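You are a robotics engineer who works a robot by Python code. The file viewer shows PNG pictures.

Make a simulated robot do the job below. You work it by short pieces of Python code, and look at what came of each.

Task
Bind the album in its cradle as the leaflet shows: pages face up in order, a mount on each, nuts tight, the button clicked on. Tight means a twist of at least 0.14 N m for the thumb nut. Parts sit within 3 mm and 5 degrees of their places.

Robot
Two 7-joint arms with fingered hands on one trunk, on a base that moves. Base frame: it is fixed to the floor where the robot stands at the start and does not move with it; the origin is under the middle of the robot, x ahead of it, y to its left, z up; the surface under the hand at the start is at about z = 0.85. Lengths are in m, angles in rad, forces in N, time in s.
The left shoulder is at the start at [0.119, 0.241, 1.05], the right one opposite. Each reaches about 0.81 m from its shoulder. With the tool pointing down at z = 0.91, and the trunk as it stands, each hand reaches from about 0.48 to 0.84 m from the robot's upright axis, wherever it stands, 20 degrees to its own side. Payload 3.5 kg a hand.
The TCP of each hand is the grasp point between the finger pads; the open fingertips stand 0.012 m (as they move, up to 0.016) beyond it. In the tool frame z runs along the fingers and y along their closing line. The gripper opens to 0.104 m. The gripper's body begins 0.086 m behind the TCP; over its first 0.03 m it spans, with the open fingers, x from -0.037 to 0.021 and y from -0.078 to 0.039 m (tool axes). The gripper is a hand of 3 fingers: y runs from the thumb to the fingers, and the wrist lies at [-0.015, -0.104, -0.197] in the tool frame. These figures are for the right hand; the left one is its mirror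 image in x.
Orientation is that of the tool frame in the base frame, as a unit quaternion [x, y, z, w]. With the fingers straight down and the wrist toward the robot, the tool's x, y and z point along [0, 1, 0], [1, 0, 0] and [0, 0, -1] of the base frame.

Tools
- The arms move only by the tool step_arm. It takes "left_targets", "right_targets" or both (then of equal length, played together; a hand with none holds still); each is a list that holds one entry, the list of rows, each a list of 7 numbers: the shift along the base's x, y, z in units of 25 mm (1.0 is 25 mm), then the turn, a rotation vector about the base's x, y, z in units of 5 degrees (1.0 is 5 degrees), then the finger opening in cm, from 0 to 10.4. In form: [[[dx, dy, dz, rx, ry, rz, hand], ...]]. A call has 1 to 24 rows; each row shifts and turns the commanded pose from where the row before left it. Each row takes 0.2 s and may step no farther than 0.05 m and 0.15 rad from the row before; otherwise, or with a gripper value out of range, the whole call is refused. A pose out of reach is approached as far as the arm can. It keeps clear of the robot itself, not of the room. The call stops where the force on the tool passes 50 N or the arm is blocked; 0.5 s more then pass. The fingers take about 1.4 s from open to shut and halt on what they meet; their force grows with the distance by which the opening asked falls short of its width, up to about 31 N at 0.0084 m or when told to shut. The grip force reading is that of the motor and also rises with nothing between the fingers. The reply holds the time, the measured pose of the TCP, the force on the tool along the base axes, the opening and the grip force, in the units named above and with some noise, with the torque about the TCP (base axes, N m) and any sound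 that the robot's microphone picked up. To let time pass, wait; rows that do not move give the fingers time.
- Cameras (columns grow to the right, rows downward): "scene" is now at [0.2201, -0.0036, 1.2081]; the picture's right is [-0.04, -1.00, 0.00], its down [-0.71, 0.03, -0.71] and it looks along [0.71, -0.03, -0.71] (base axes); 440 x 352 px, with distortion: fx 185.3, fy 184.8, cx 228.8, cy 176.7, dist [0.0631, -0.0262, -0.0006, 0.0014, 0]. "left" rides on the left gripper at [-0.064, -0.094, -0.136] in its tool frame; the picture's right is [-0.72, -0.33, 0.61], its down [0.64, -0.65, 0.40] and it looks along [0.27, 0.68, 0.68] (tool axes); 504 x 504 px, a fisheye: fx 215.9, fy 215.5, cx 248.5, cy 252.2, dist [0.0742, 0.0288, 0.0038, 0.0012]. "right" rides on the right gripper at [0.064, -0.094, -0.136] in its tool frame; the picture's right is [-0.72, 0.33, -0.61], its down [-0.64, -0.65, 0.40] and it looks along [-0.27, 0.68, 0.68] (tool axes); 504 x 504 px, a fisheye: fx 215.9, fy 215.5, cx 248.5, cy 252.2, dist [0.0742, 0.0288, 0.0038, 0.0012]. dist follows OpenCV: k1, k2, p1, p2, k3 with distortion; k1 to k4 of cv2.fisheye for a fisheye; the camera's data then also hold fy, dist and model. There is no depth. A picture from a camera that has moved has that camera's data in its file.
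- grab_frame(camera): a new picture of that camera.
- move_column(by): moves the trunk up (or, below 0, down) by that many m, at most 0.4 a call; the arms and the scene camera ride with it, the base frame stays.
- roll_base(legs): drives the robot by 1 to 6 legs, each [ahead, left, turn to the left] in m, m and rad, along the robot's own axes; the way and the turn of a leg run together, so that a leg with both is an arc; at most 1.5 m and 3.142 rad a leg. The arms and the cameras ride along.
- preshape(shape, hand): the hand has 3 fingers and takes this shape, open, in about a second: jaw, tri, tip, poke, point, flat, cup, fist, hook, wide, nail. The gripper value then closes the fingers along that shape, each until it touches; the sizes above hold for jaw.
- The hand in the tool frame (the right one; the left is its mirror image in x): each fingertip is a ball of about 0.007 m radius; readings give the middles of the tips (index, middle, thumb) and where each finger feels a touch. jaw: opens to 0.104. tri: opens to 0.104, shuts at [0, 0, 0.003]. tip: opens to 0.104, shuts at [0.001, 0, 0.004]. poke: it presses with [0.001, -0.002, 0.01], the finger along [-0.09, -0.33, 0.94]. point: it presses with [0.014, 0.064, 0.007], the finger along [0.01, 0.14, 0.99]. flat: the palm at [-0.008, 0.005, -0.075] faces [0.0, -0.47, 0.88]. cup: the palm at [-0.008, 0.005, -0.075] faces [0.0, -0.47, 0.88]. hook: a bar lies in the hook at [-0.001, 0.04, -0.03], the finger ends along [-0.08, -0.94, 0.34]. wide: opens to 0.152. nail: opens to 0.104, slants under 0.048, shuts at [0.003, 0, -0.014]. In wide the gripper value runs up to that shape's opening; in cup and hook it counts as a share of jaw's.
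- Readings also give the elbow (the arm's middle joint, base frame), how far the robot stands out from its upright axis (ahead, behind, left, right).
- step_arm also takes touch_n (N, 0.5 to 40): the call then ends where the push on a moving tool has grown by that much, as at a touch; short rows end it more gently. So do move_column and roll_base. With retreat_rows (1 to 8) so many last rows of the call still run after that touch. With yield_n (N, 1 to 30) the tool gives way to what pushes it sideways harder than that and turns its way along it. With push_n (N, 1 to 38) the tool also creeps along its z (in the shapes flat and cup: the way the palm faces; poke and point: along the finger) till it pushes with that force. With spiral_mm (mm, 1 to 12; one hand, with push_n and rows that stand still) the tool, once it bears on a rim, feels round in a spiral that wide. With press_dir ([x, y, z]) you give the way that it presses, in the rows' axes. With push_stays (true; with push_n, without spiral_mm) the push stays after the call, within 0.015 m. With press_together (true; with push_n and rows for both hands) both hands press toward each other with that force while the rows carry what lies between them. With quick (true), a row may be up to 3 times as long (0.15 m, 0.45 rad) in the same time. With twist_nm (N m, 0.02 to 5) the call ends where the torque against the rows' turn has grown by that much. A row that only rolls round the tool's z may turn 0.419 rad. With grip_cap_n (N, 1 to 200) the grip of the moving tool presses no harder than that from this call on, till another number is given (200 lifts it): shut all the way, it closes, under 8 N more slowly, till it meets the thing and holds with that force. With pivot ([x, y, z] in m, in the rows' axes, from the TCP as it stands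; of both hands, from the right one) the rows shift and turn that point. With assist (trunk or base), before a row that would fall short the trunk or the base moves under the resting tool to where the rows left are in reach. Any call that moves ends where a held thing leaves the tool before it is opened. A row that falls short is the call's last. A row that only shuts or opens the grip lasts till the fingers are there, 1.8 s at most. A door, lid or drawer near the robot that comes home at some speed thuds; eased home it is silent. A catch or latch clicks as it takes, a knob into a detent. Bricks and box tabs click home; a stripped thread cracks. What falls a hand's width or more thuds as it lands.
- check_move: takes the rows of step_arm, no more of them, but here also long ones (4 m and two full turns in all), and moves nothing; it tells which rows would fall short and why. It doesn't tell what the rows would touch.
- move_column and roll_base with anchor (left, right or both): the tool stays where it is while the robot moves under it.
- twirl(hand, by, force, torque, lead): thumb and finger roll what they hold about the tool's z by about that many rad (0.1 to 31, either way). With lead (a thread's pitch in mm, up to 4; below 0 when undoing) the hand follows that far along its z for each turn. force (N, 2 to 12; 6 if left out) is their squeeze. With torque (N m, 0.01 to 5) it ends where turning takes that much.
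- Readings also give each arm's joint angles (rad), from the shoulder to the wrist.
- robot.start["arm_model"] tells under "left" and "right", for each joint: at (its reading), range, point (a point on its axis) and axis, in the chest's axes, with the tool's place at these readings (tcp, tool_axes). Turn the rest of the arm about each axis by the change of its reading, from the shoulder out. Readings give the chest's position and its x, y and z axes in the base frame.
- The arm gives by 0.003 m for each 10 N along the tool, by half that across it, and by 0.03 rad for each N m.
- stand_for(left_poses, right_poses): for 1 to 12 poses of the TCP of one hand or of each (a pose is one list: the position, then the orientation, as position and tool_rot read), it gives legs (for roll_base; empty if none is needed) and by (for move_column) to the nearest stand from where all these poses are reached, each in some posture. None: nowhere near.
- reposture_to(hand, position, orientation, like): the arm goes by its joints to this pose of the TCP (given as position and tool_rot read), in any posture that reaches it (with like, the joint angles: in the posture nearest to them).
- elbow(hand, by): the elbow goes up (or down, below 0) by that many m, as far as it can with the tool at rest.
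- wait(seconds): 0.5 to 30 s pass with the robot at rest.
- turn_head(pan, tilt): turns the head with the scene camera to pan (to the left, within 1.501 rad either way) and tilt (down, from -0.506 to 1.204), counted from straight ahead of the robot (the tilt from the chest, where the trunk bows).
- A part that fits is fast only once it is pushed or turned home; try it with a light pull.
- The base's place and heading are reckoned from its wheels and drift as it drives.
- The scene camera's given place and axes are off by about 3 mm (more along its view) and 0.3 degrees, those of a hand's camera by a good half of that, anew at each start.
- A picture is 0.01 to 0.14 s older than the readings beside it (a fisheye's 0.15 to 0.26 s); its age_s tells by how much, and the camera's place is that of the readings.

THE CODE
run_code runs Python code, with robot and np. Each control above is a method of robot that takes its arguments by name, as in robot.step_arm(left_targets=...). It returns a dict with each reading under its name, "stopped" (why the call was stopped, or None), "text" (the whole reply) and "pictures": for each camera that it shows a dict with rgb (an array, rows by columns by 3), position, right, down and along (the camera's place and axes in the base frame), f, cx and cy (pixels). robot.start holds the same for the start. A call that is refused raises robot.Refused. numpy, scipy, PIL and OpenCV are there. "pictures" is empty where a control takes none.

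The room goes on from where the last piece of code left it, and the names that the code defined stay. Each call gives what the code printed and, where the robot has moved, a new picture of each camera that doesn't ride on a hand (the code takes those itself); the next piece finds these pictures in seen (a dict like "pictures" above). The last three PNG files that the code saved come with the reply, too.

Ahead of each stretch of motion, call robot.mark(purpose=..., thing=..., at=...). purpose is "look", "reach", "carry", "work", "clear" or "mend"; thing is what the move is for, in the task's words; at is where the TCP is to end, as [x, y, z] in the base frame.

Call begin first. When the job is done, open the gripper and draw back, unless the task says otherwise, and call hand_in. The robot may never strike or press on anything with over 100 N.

Request:
begin()

```text
The code runs in /workdir/runs/start0.
time: 0.0
left_position: [0.5007, 0.0744, 1.184]
left_tool_rot: [0.707, 0.707, 0.0, 0.0]
left_contact_force: [0.7, -0.1, 0.5]
left_moment: [0.0, 0.01, -0.04]
left_opening: 0.1039
left_finger_force: 0.1
left_shape: jaw
left_fingertips: [[-0.0054, 0.0586, 0.0042], [0.0114, 0.0593, 0.0038], [0.0001, -0.0581, 0.0018]]
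left_joint angles: [2.395, 0.318, -1.093, 1.534, 1.443, -2.011, 1.164]
left_elbow: [0.3627, 0.3086, 1.2134]
right_position: [0.4676, -0.3393, 1.1844]
right_tool_rot: [0.707, 0.707, 0.0, 0.0]
right_contact_force: [0.4, 0.4, 0.0]
right_moment: [0.03, -0.01, -0.02]
right_opening: 0.1039
right_finger_force: 0.0
right_shape: jaw
right_fingertips: [[0.0057, 0.0582, 0.0033], [-0.0109, 0.0597, 0.0031], [0.0003, -0.0593, 0.0023]]
right_joint angles: [2.409, 1.025, -1.058, 1.695, 1.578, -2.011, 0.658]
right_elbow: [0.2628, -0.4891, 1.1546]
trunk travel left (down, up): [-0.15, 0.604]
robot x, y, heading: [-0.0029, -0.0025, 0.003]
stands out: [0.577, 0.24, 0.383, 0.558]
chest position: [0.0995, -0.0003, 1.0556]
chest axes: [[0.9606, 0.0, -0.2779], [0.0, 1.0, 0.0], [0.2779, 0.0, 0.9606]]
head pan, tilt: [-0.044, 0.785]
at 0 s; pictures: scene
```

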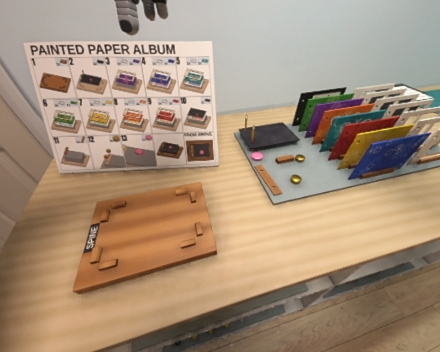

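```python
import numpy as np, cv2, json
from PIL import Image
print(robot.start.keys())
print({k:v for k,v in robot.start.items() if k not in('pictures','text')})
for c in ['scene','left','right']:
    r=robot.grab_frame(camera=c)
    p=r['pictures'][c]
    print(c,{k:v for k,v in p.items() if k!='rgb'})
    im=Image.fromarray(p['rgb']); s=3 if c=='scene' else 2
    im.resize((im.width*s,im.height*s),Image.LANCZOS).save(f'{c}.png')
```

```text
dict_keys(['stopped', 'text', 'time', 'left_position', 'left_tool_rot', 'left_contact_force', 'left_moment', 'left_opening', 'left_finger_force', 'left_shape', 'left_fingertips', 'left_joint angles', 'left_elbow', 'right_position', 'right_tool_rot', 'right_contact_force', 'right_moment', 'right_opening', 'right_finger_force', 'right_shape', 'right_fingertips', 'right_joint angles', 'right_elbow', 'trunk travel left (down, up)', 'robot x, y, heading', 'stands out', 'chest position', 'chest axes', 'head pan, tilt', 'pictures', 'arm_model'])
{'stopped': None, 'time': 0.0, 'left_position': [0.5007, 0.0744, 1.184], 'left_tool_rot': [0.707, 0.707, 0.0, 0.0], 'left_contact_force': [0.7, -0.1, 0.5], 'left_moment': [0.0, 0.01, -0.04], 'left_opening': 0.1039, 'left_finger_force': 0.1, 'left_shape': 'jaw', 'left_fingertips': [[-0.0054, 0.0586, 0.0042], [0.0114, 0.0593, 0.0038], [0.0001, -0.0581, 0.0018]], 'left_joint angles': [2.395, 0.318, -1.093, 1.534, 1.443, -2.011, 1.164], 'left_elbow': [0.3627, 0.3086, 1.2134], 'right_position': [0.4676, -0.3393, 1.1844], 'right_tool_rot': [0.707, 0.707, 0.0, 0.0], 'right_contact_force': [0.4, 0.4, 0.0], 'right_moment': [0.03, -0.01, -0.02], 'right_opening': 0.1039, 'right_finger_force': 0.0, 'right_shape': 'jaw', 'right_fingertips': [[0.0057, 0.0582, 0.0033], [-0.0109, 0.0597, 0.0031], [0.0003, -0.0593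, 0.0023]], 'right_joint angles': [2.409, 1.025, -1.058, 1.695, 1.578, -2.011, 0.658], 'right_elbow': [0.2628, -0.4891, 1.1546], 'trunk travel left (down, up)': [-0.15, 0.604], 'robot x, y, heading': [-0.0029, -0.0025, 0.003], 'stands out': [0.577, 0.24, 0.383, 0.558], 'chest position': [0.0995, -0.0003, 1.0556], 'chest axes': [[0.9606, 0.0, -0.2779], [0.0, 1.0, 0.0], [0.2779, 0.0, 0.9606]], 'head pan, tilt': [-0.044, 0.785], 'arm_model': {'left': {'at': [2.39389, 0.31748, -1.09275, 1.53414, 1.44391, -2.0101, 1.16448], 'range': [[-1.15192, 2.96706], [-0.40143, 2.56563], [-2.56563, 2.56563], [0.03491, 2.51327], [-2.86234, 2.86234], [-2.00713, 2.00713], [-3.00197, 3.00197]], 'point': [[0.02, 0.1735, 0.0], [0.02, 0.2405, 0.0], [0.0785, 0.2688, 0.063], [0.2106, 0.3104, 0.2249], [0.2181, 0.2462, 0.2926], [0.1944, 0.0888, 0.3951], [0.2384, 0.0888, 0.3621]], 'axis': [[0.0, -1.0, 0.0], [-0.7333, 0.0, 0.68], [-0.646, -0.3121, -0.6966], [0.7487, -0.4371, -0.4984], [0.1251, 0.8315, -0.5412], [-0.5511, -0.3954, -0.7348], [-0.7999, -0.0005, 0.6001]], 'slides': [False, False, False, False, False, False, False], 'tcp': [0.3495, 0.0738, 0.2346], 'tool_axes': [[-0.0005, 1.0, 0.0002], [0.9607, 0.0004, 0.2777], [0.2777, 0.0003, -0.9607]]}, 'right': {'at': [2.4089, 1.02486, -1.05749, 1.69454, 1.57743, -2.0101, 0.65816], 'range': [[-1.15192, 2.96706], [-0.40143, 2.56563], [-2.56563, 2.56563], [0.03491, 2.51327], [-2.86234, 2.86234], [-2.00713, 2.00713], [-3.00197, 3.00197]], 'point': [[0.02, -0.1735, 0.0], [0.02, -0.2405, 0.0], [0.0514, -0.3179, 0.0349], [0.1285, -0.4853, 0.1417], [0.1469, -0.4587, 0.2296], [0.1637, -0.3538, 0.3863], [0.2077, -0.3538, 0.3533]], 'axis': [[0.0, -1.0, 0.0], [0.7434, 0.0, -0.6688], [0.3472, -0.8547, 0.386], [-0.9283, -0.2549, 0.2707], [0.0891, 0.5543, 0.8276], [0.3672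, -0.7906, 0.49], [0.8001, -0.0002, -0.5999]], 'slides': [False, False, False, False, False, False, False], 'tcp': [0.3189, -0.3387, 0.2258], 'tool_axes': [[-0.0003, 1.0, -0.0008], [0.9606, 0.0005, 0.278], [0.278, -0.0006, -0.9606]]}}}
scene {'position': array([ 0.2201, -0.0036,  1.2081]), 'right': array([-0.0442, -0.999 ,  0.    ]), 'down': array([-0.7061,  0.0312, -0.7074]), 'along': array([ 0.7067, -0.0312, -0.7068]), 'f': 185.3, 'cx': 228.8, 'cy': 176.7, 'fy': 184.8, 'dist': array([ 0.0631, -0.0262, -0.0006,  0.0014,  0.    ]), 'model': 'radial', 'age_s': 0.033}
left {'position': array([0.4063, 0.0095, 1.3209]), 'right': array([-0.3257, -0.7191, -0.6137]), 'down': array([-0.6529,  0.6406, -0.4041]), 'along': array([ 0.6838,  0.2691, -0.6783]), 'f': 215.9, 'cx': 248.5, 'cy': 252.2, 'fy': 215.5, 'dist': array([0.0742, 0.0288, 0.0038, 0.0012]), 'model': 'fisheye', 'age_s': 0.179}
right {'position': array([ 0.3749, -0.2757,  1.3208]), 'right': array([ 0.3263, -0.7187,  0.614 ]), 'down': array([-0.6519, -0.6415, -0.4044]), 'along': array([ 0.6846, -0.2683, -0.6778]), 'f': 215.9, 'cx': 248.5, 'cy': 252.2, 'fy': 215.5, 'dist': array([0.0742, 0.0288, 0.0038, 0.0012]), 'model': 'fisheye', 'age_s': 0.201}
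at 0 s; pictures: scene.png, left.png, right.png
```

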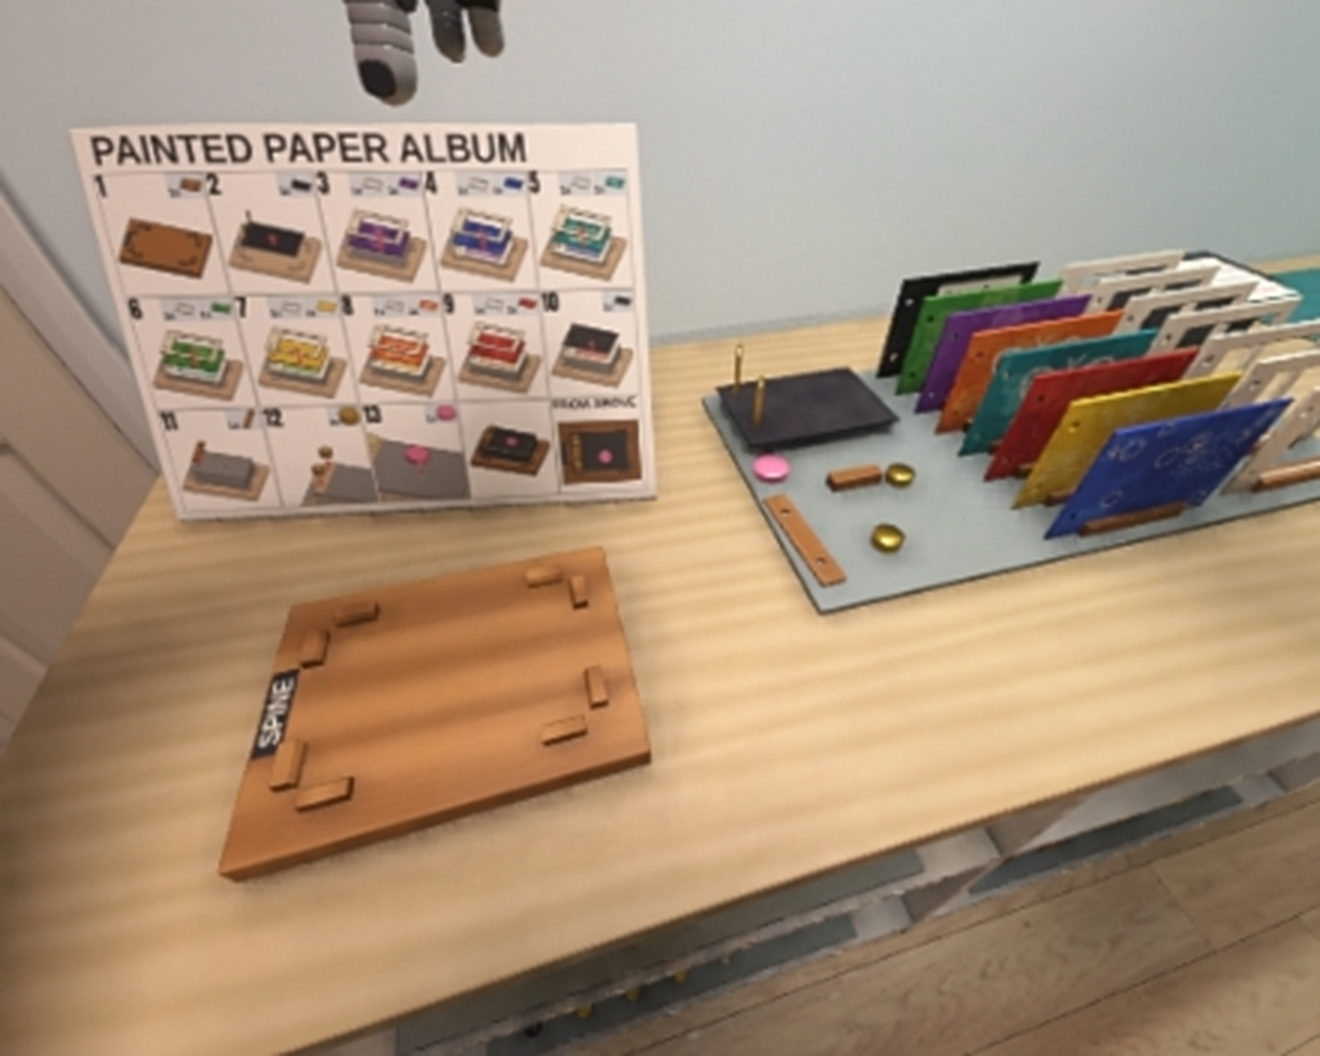

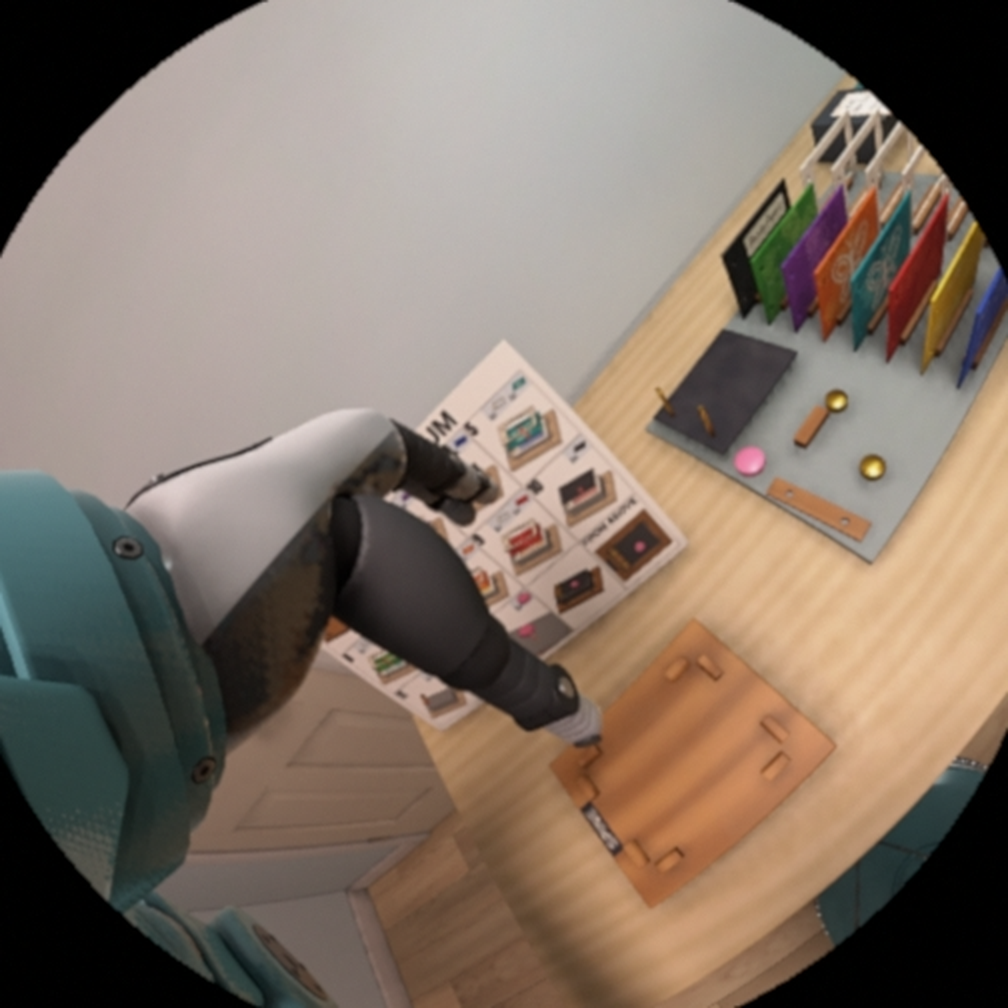

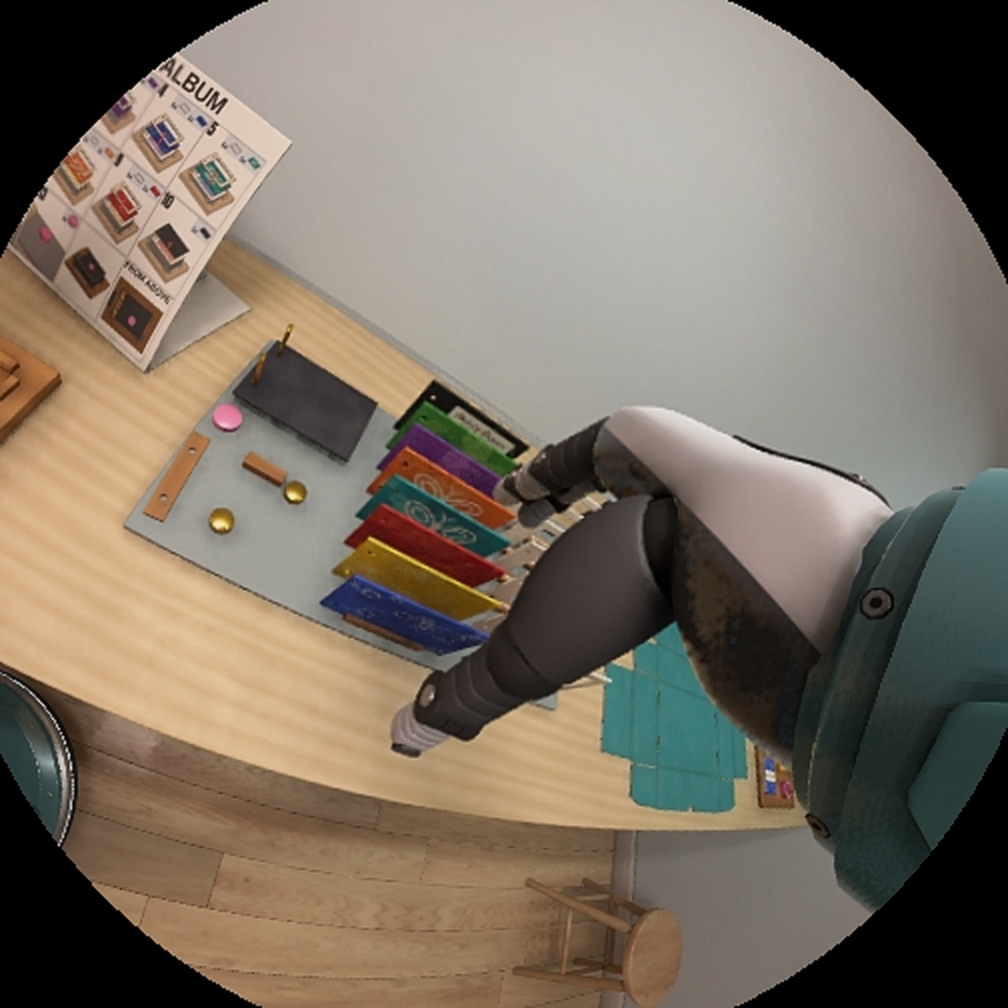

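```python
from scipy.spatial.transform import Rotation as Rot
from scipy.optimize import least_squares
def grab(c,n=1):
    acc=None
    for i in range(n):
        p=robot.grab_frame(camera=c)['pictures'][c]
        acc=p['rgb'].astype(float) if acc is None else acc+p['rgb']
    p=dict(p); p['rgb']=(acc/n).round().astype(np.uint8); p['rgbf']=acc/n
    return p
def Kd(p): return np.array([[p['f'],0,p['cx']],[0,p['fy'],p['cy']],[0,0,1.]]),np.array(p['dist'],float)
def Rc(p):
    M=np.array([p['right'],p['down'],p['along']],float); U,_,V=np.linalg.svd(M); return U@V
def proj(p,X):
    X=np.atleast_2d(np.array(X,float)); Xc=(X-p['position'])@Rc(p).T
    K,d=Kd(p)
    if p['model']=='fisheye':
        r=np.hypot(Xc[:,0],Xc[:,1]); th=np.arctan2(r,Xc[:,2])
        thd=th*(1+d[0]*th**2+d[1]*th**4+d[2]*th**6+d[3]*th**8)
        s=thd/np.maximum(r,1e-9)
        return np.c_[K[0,0]*Xc[:,0]*s+K[0,2],K[1,1]*Xc[:,1]*s+K[1,2]]
    x=Xc[:,0]/Xc[:,2]; y=Xc[:,1]/Xc[:,2]; r2=x*x+y*y
    k=1+d[0]*r2+d[1]*r2**2+d[4]*r2**3
    xd=x*k+2*d[2]*x*y+d[3]*(r2+2*x*x); yd=y*k+d[2]*(r2+2*y*y)+2*d[3]*x*y
    return np.c_[K[0,0]*xd+K[0,2],K[1,1]*yd+K[1,2]]
def ray(p,uv):
    uv=np.atleast_2d(np.array(uv,float)); K,d=Kd(p)
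    xd=(uv[:,0]-K[0,2])/K[0,0]; yd=(uv[:,1]-K[1,2])/K[1,1]
    if p['model']=='fisheye':
        thd=np.hypot(xd,yd); th=thd.copy()
        for i in range(30):
            f=th*(1+d[0]*th**2+d[1]*th**4+d[2]*th**6+d[3]*th**8)-thd
            df=1+3*d[0]*th**2+5*d[1]*th**4+7*d[2]*th**6+9*d[3]*th**8
            th-=f/df
        s=np.sin(th)/np.maximum(thd,1e-9); v=np.c_[xd*s,yd*s,np.cos(th)]
    else:
        x=xd.copy();y=yd.copy()
        for i in range(50):
            r2=x*x+y*y; k=1+d[0]*r2+d[1]*r2**2+d[4]*r2**3
            x=(xd-2*d[2]*x*y-d[3]*(r2+2*x*x))/k; y=(yd-d[2]*(r2+2*y*y)-2*d[3]*x*y)/k
        v=np.c_[x,y,np.ones_like(x)]; v/=np.linalg.norm(v,axis=1)[:,None]
    return v@Rc(p)
def onz(p,uv,z):
    v=ray(p,uv); t=(z-p['position'][2])/v[:,2]; return p['position']+v*t[:,None]
def tri(obs):
    A=np.zeros((3,3));b=np.zeros(3)
    for p,uv in obs:
        v=ray(p,uv)[0]; M=np.eye(3)-np.outer(v,v); A+=M; b+=M@p['position']
    X=np.linalg.solve(A,b)
    return X,[np.round(proj(p,X)[0]-uv,1) for p,uv in obs]
def crop(p,x0,y0,x1,y1,s,name,pts=None,grid=True):
    im=p['rgb'][y0:y1,x0:x1]
    im=cv2.resize(im,None,fx=s,fy=s,interpolation=cv2.INTER_CUBIC)
    if grid:
        st=10 if s>=5 else 20
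        for x in range((x0+st-1)//st*st,x1,st):
            X=int((x-x0+.5)*s); cv2.line(im,(X,0),(X,8),(255,0,0),1); cv2.putText(im,str(x),(X-12,20),0,.4,(255,0,0),1)
        for y in range((y0+st-1)//st*st,y1,st):
            Y=int((y-y0+.5)*s); cv2.line(im,(0,Y),(8,Y),(255,0,0),1); cv2.putText(im,str(y),(10,Y+4),0,.4,(255,0,0),1)
    if pts is not None:
        for u,v in pts: cv2.circle(im,(int(round((u-x0+.5)*s)),int(round((v-y0+.5)*s))),2,(0,255,0),-1)
    Image.fromarray(im).save(name); return im
def view(p,target,fov,size,name=None,up=(0,0,1)):
    # virtual pinhole view toward target
    a=np.array(target,float)-p['position']; a/=np.linalg.norm(a)
    r=np.cross(a,up); r/=np.linalg.norm(r); d=np.cross(a,r)
    W,H=size; f=W/2/np.tan(np.radians(fov)/2)
    u,v=np.meshgrid(np.arange(W),np.arange(H))
    D=a+((u-W/2+.5)/f)[...,None]*r+((v-H/2+.5)/f)[...,None]*d
    uv=proj(p,p['position']+D.reshape(-1,3)).reshape(H,W,2).astype(np.float32)
    im=cv2.remap(p['rgb'],uv[...,0],uv[...,1],cv2.INTER_CUBIC)
    if name: Image.fromarray(im).save(name)
    return dict(rgb=im,position=p['position'],right=r,down=d,along=a,f=f,fy=f,cx=W/2-.5,cy=H/2-.5,dist=np.zeros(5),model='radial')
S0=grab('scene',12); L0=grab('left',8); R0=grab('right',8)
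crop(S0,20,35,225,180,7,'a.png',grid=False)
crop(S0,225,70,440,215,7,'b.png')
view(R0,[0.7,-0.3,0.87],70,(1300,1000),'c.png');
```

```text
at 0 s; pictures: a.png, b.png, c.png
```

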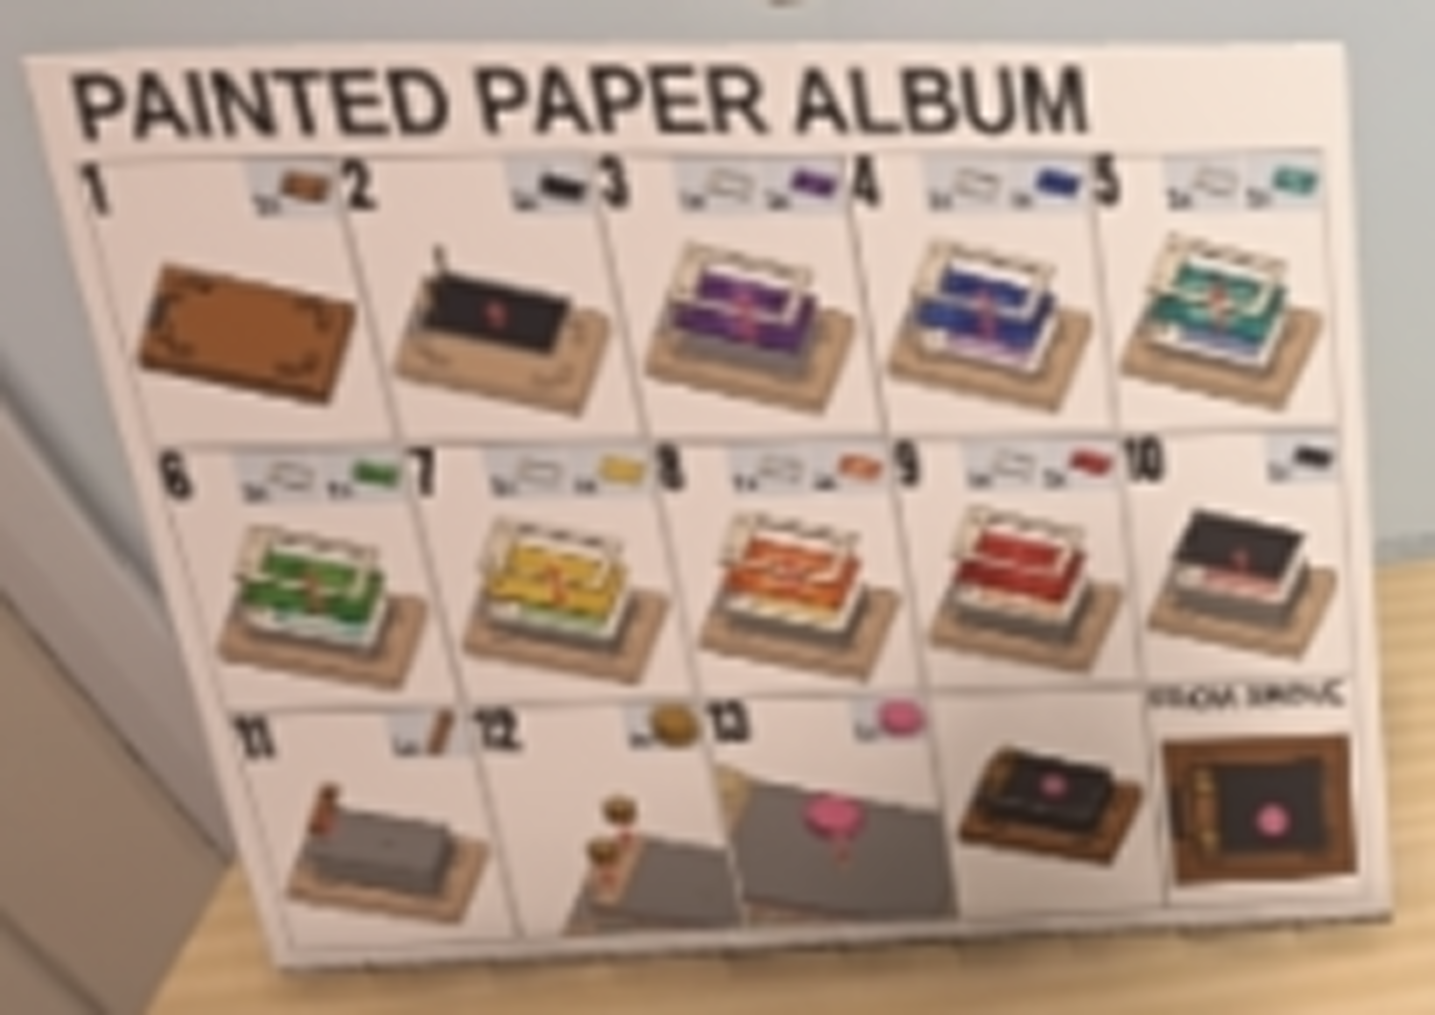

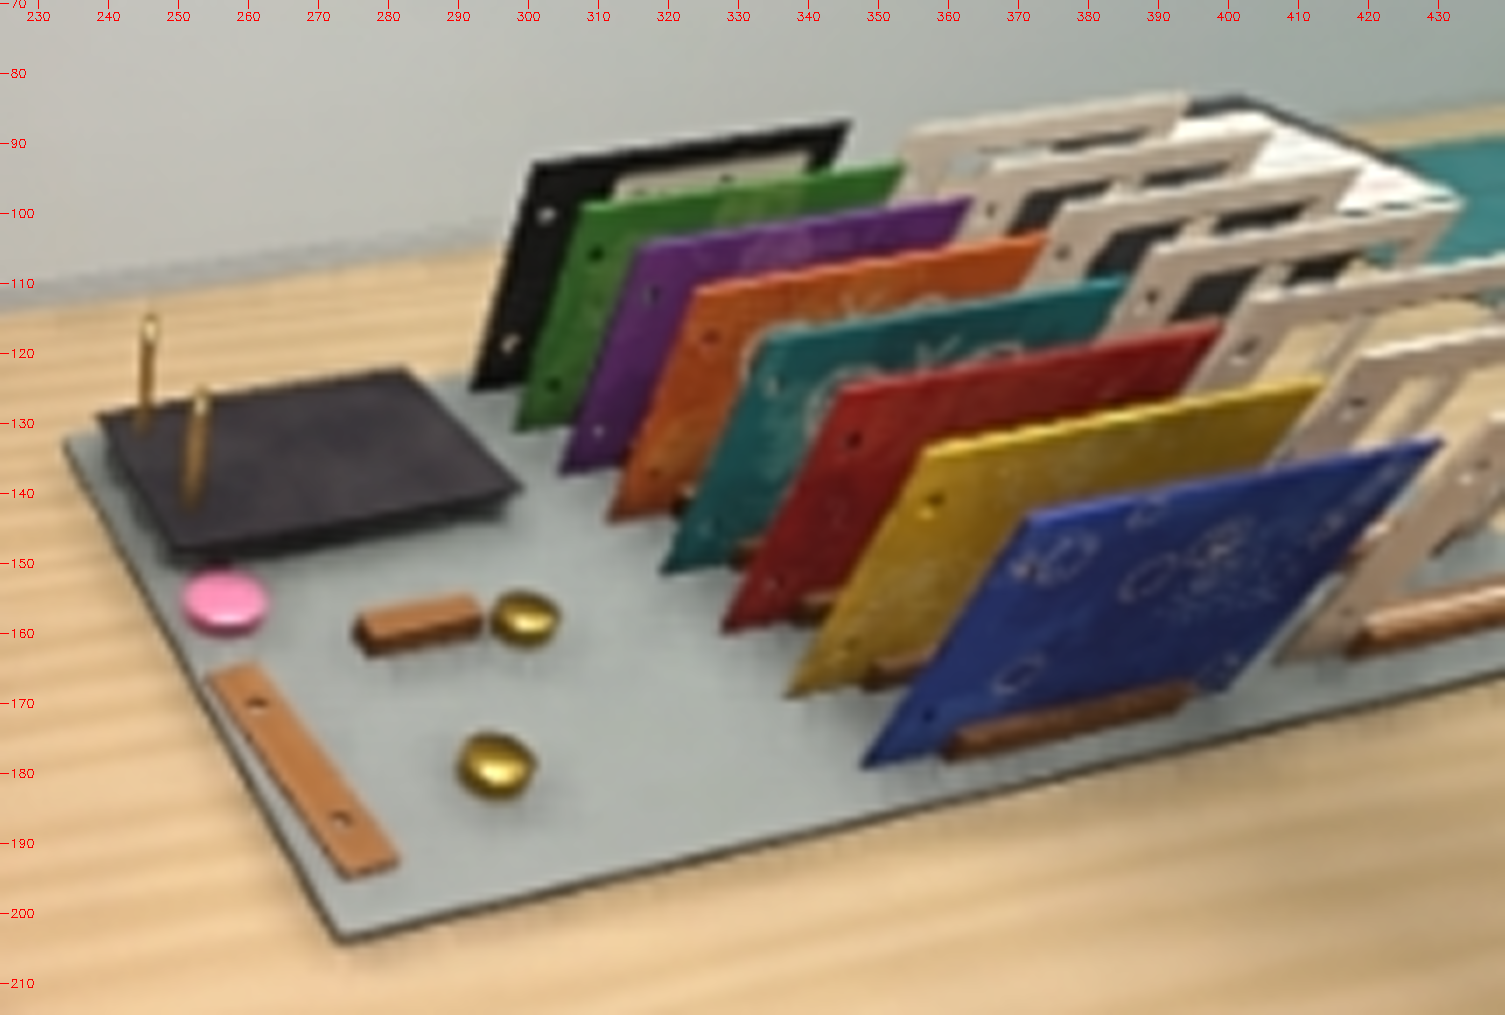

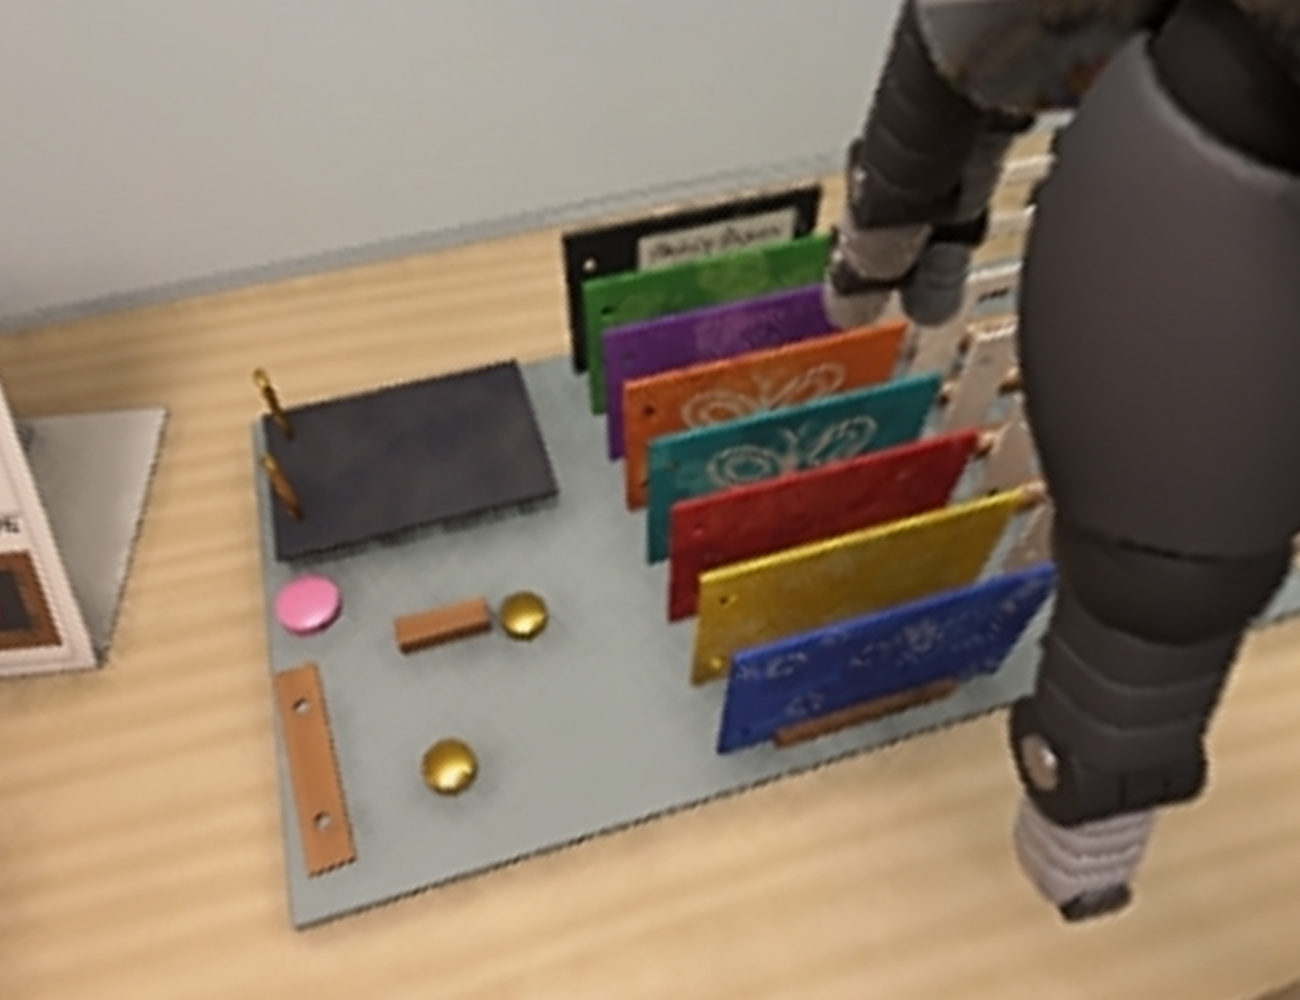

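```python
crop(S0,65,170,230,300,8,'a.png')
crop(L0,265,295,430,460,7,'b.png')
crop(L0,315,70,504,290,6,'c.png');
```

```text
at 0 s; pictures: a.png, b.png, c.png
```

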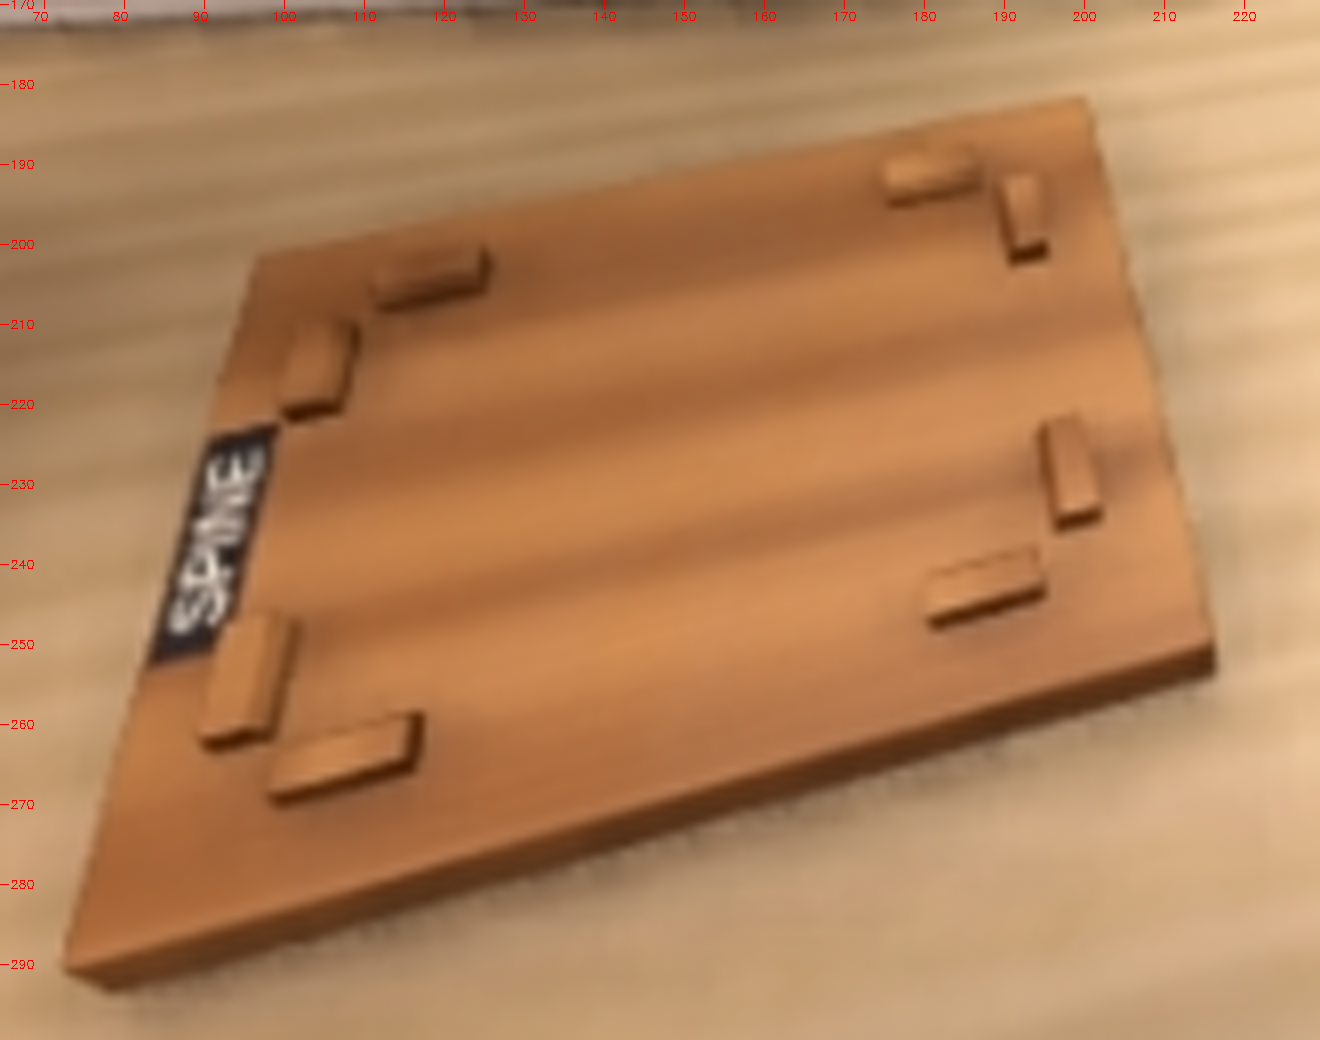

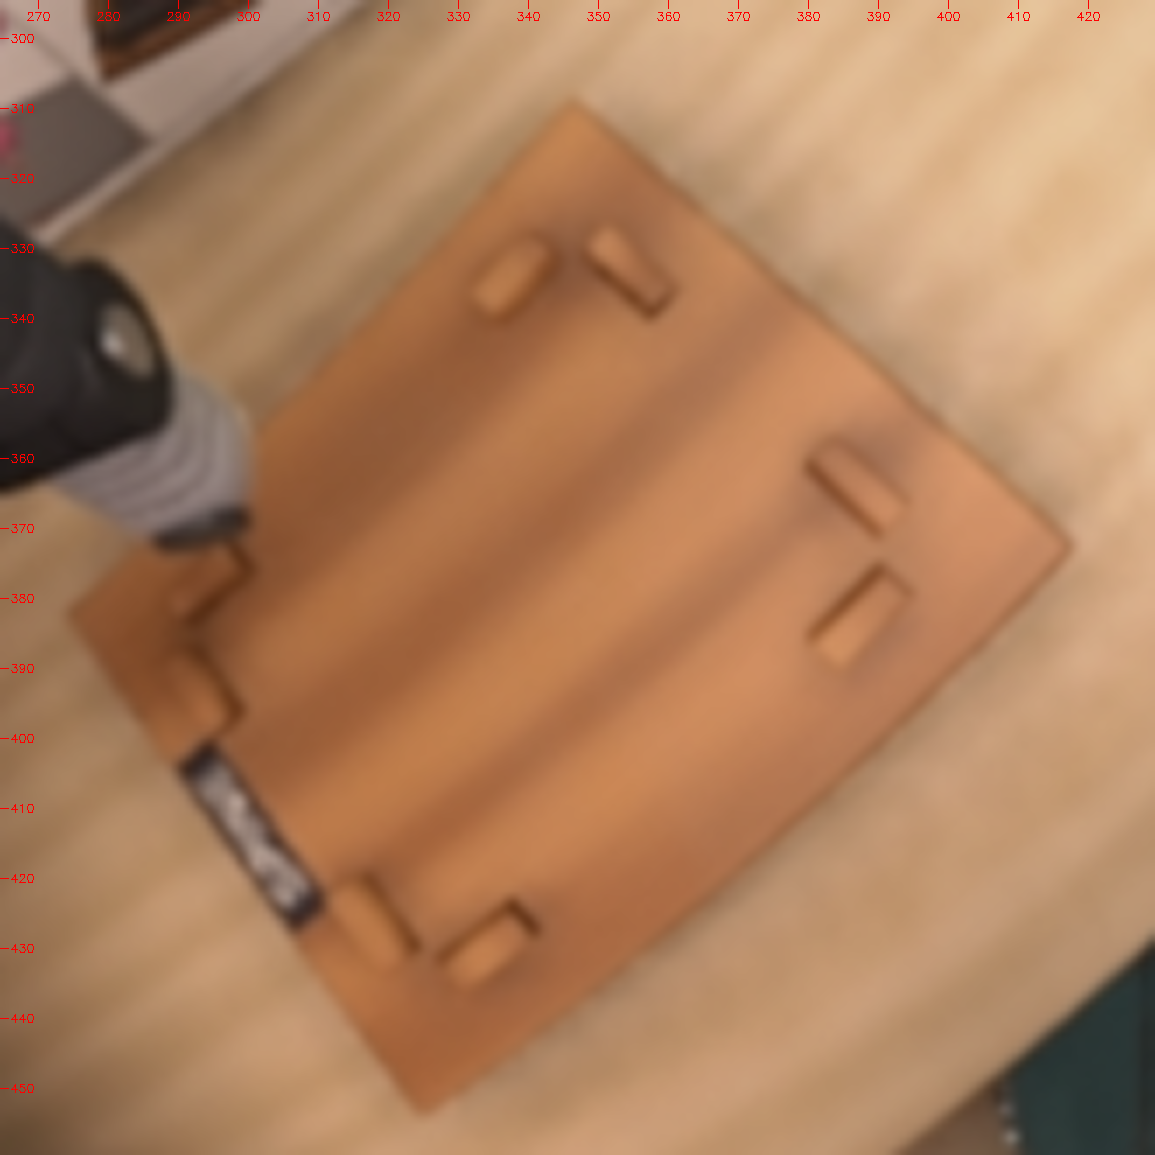

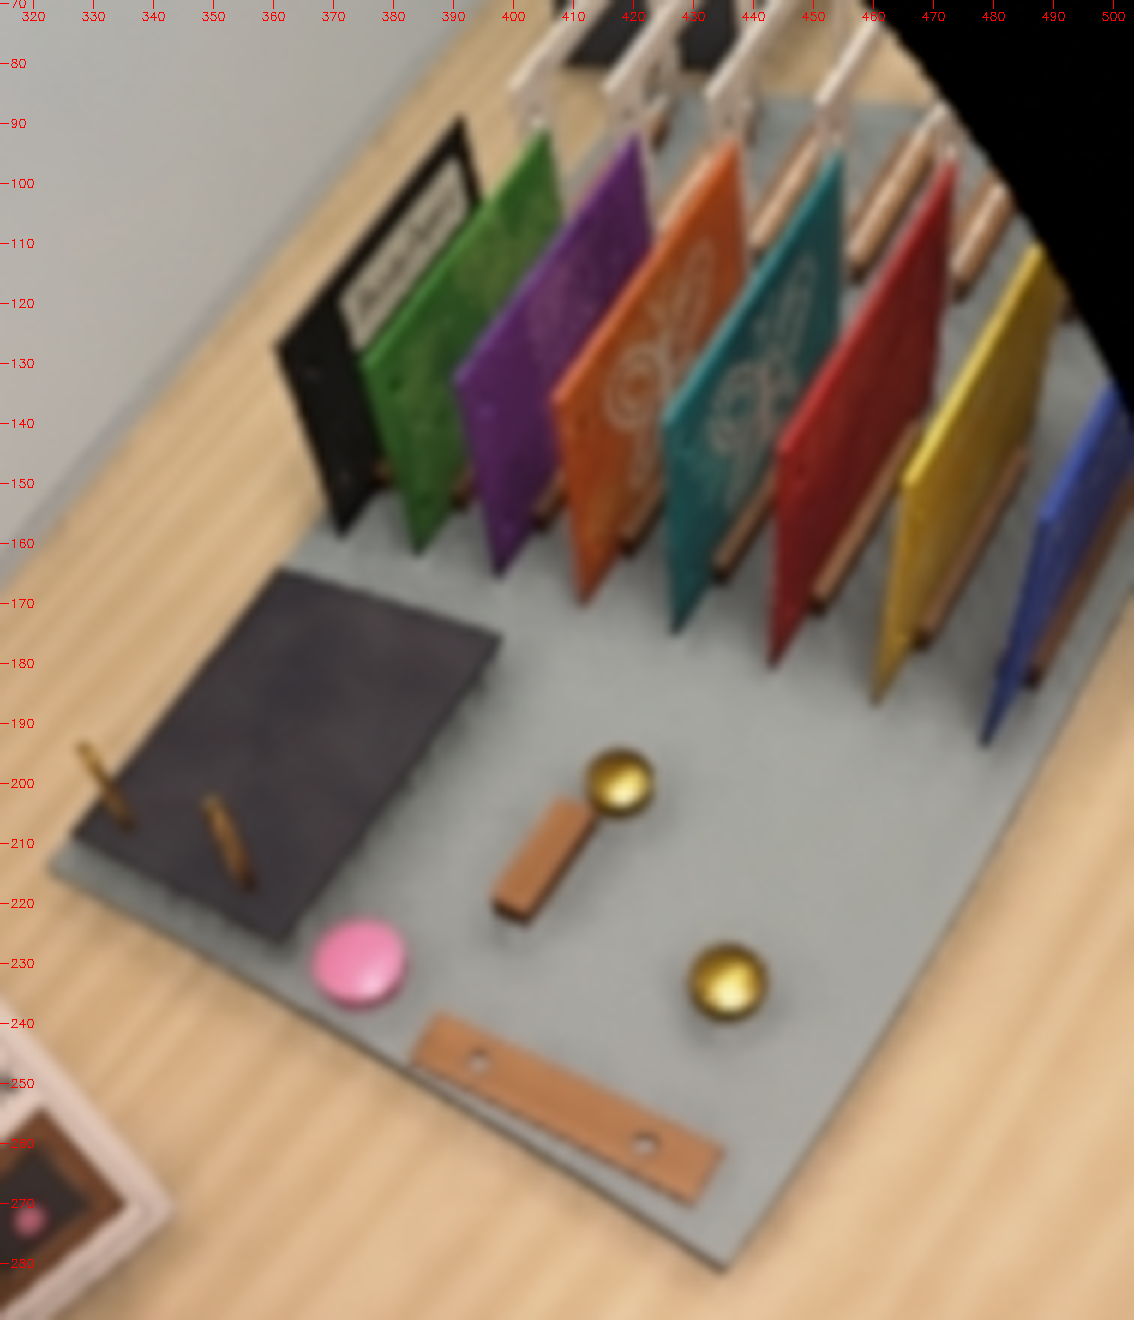

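```python
crop(R0,55,150,270,340,6,'a.png')
view(R0,[0.68,0.12,0.97],50,(1200,1000),'b.png');
view(L0,[0.68,0.10,0.95],50,(1200,1000),'c.png');
```

```text
at 0 s; pictures: a.png, b.png, c.png
```

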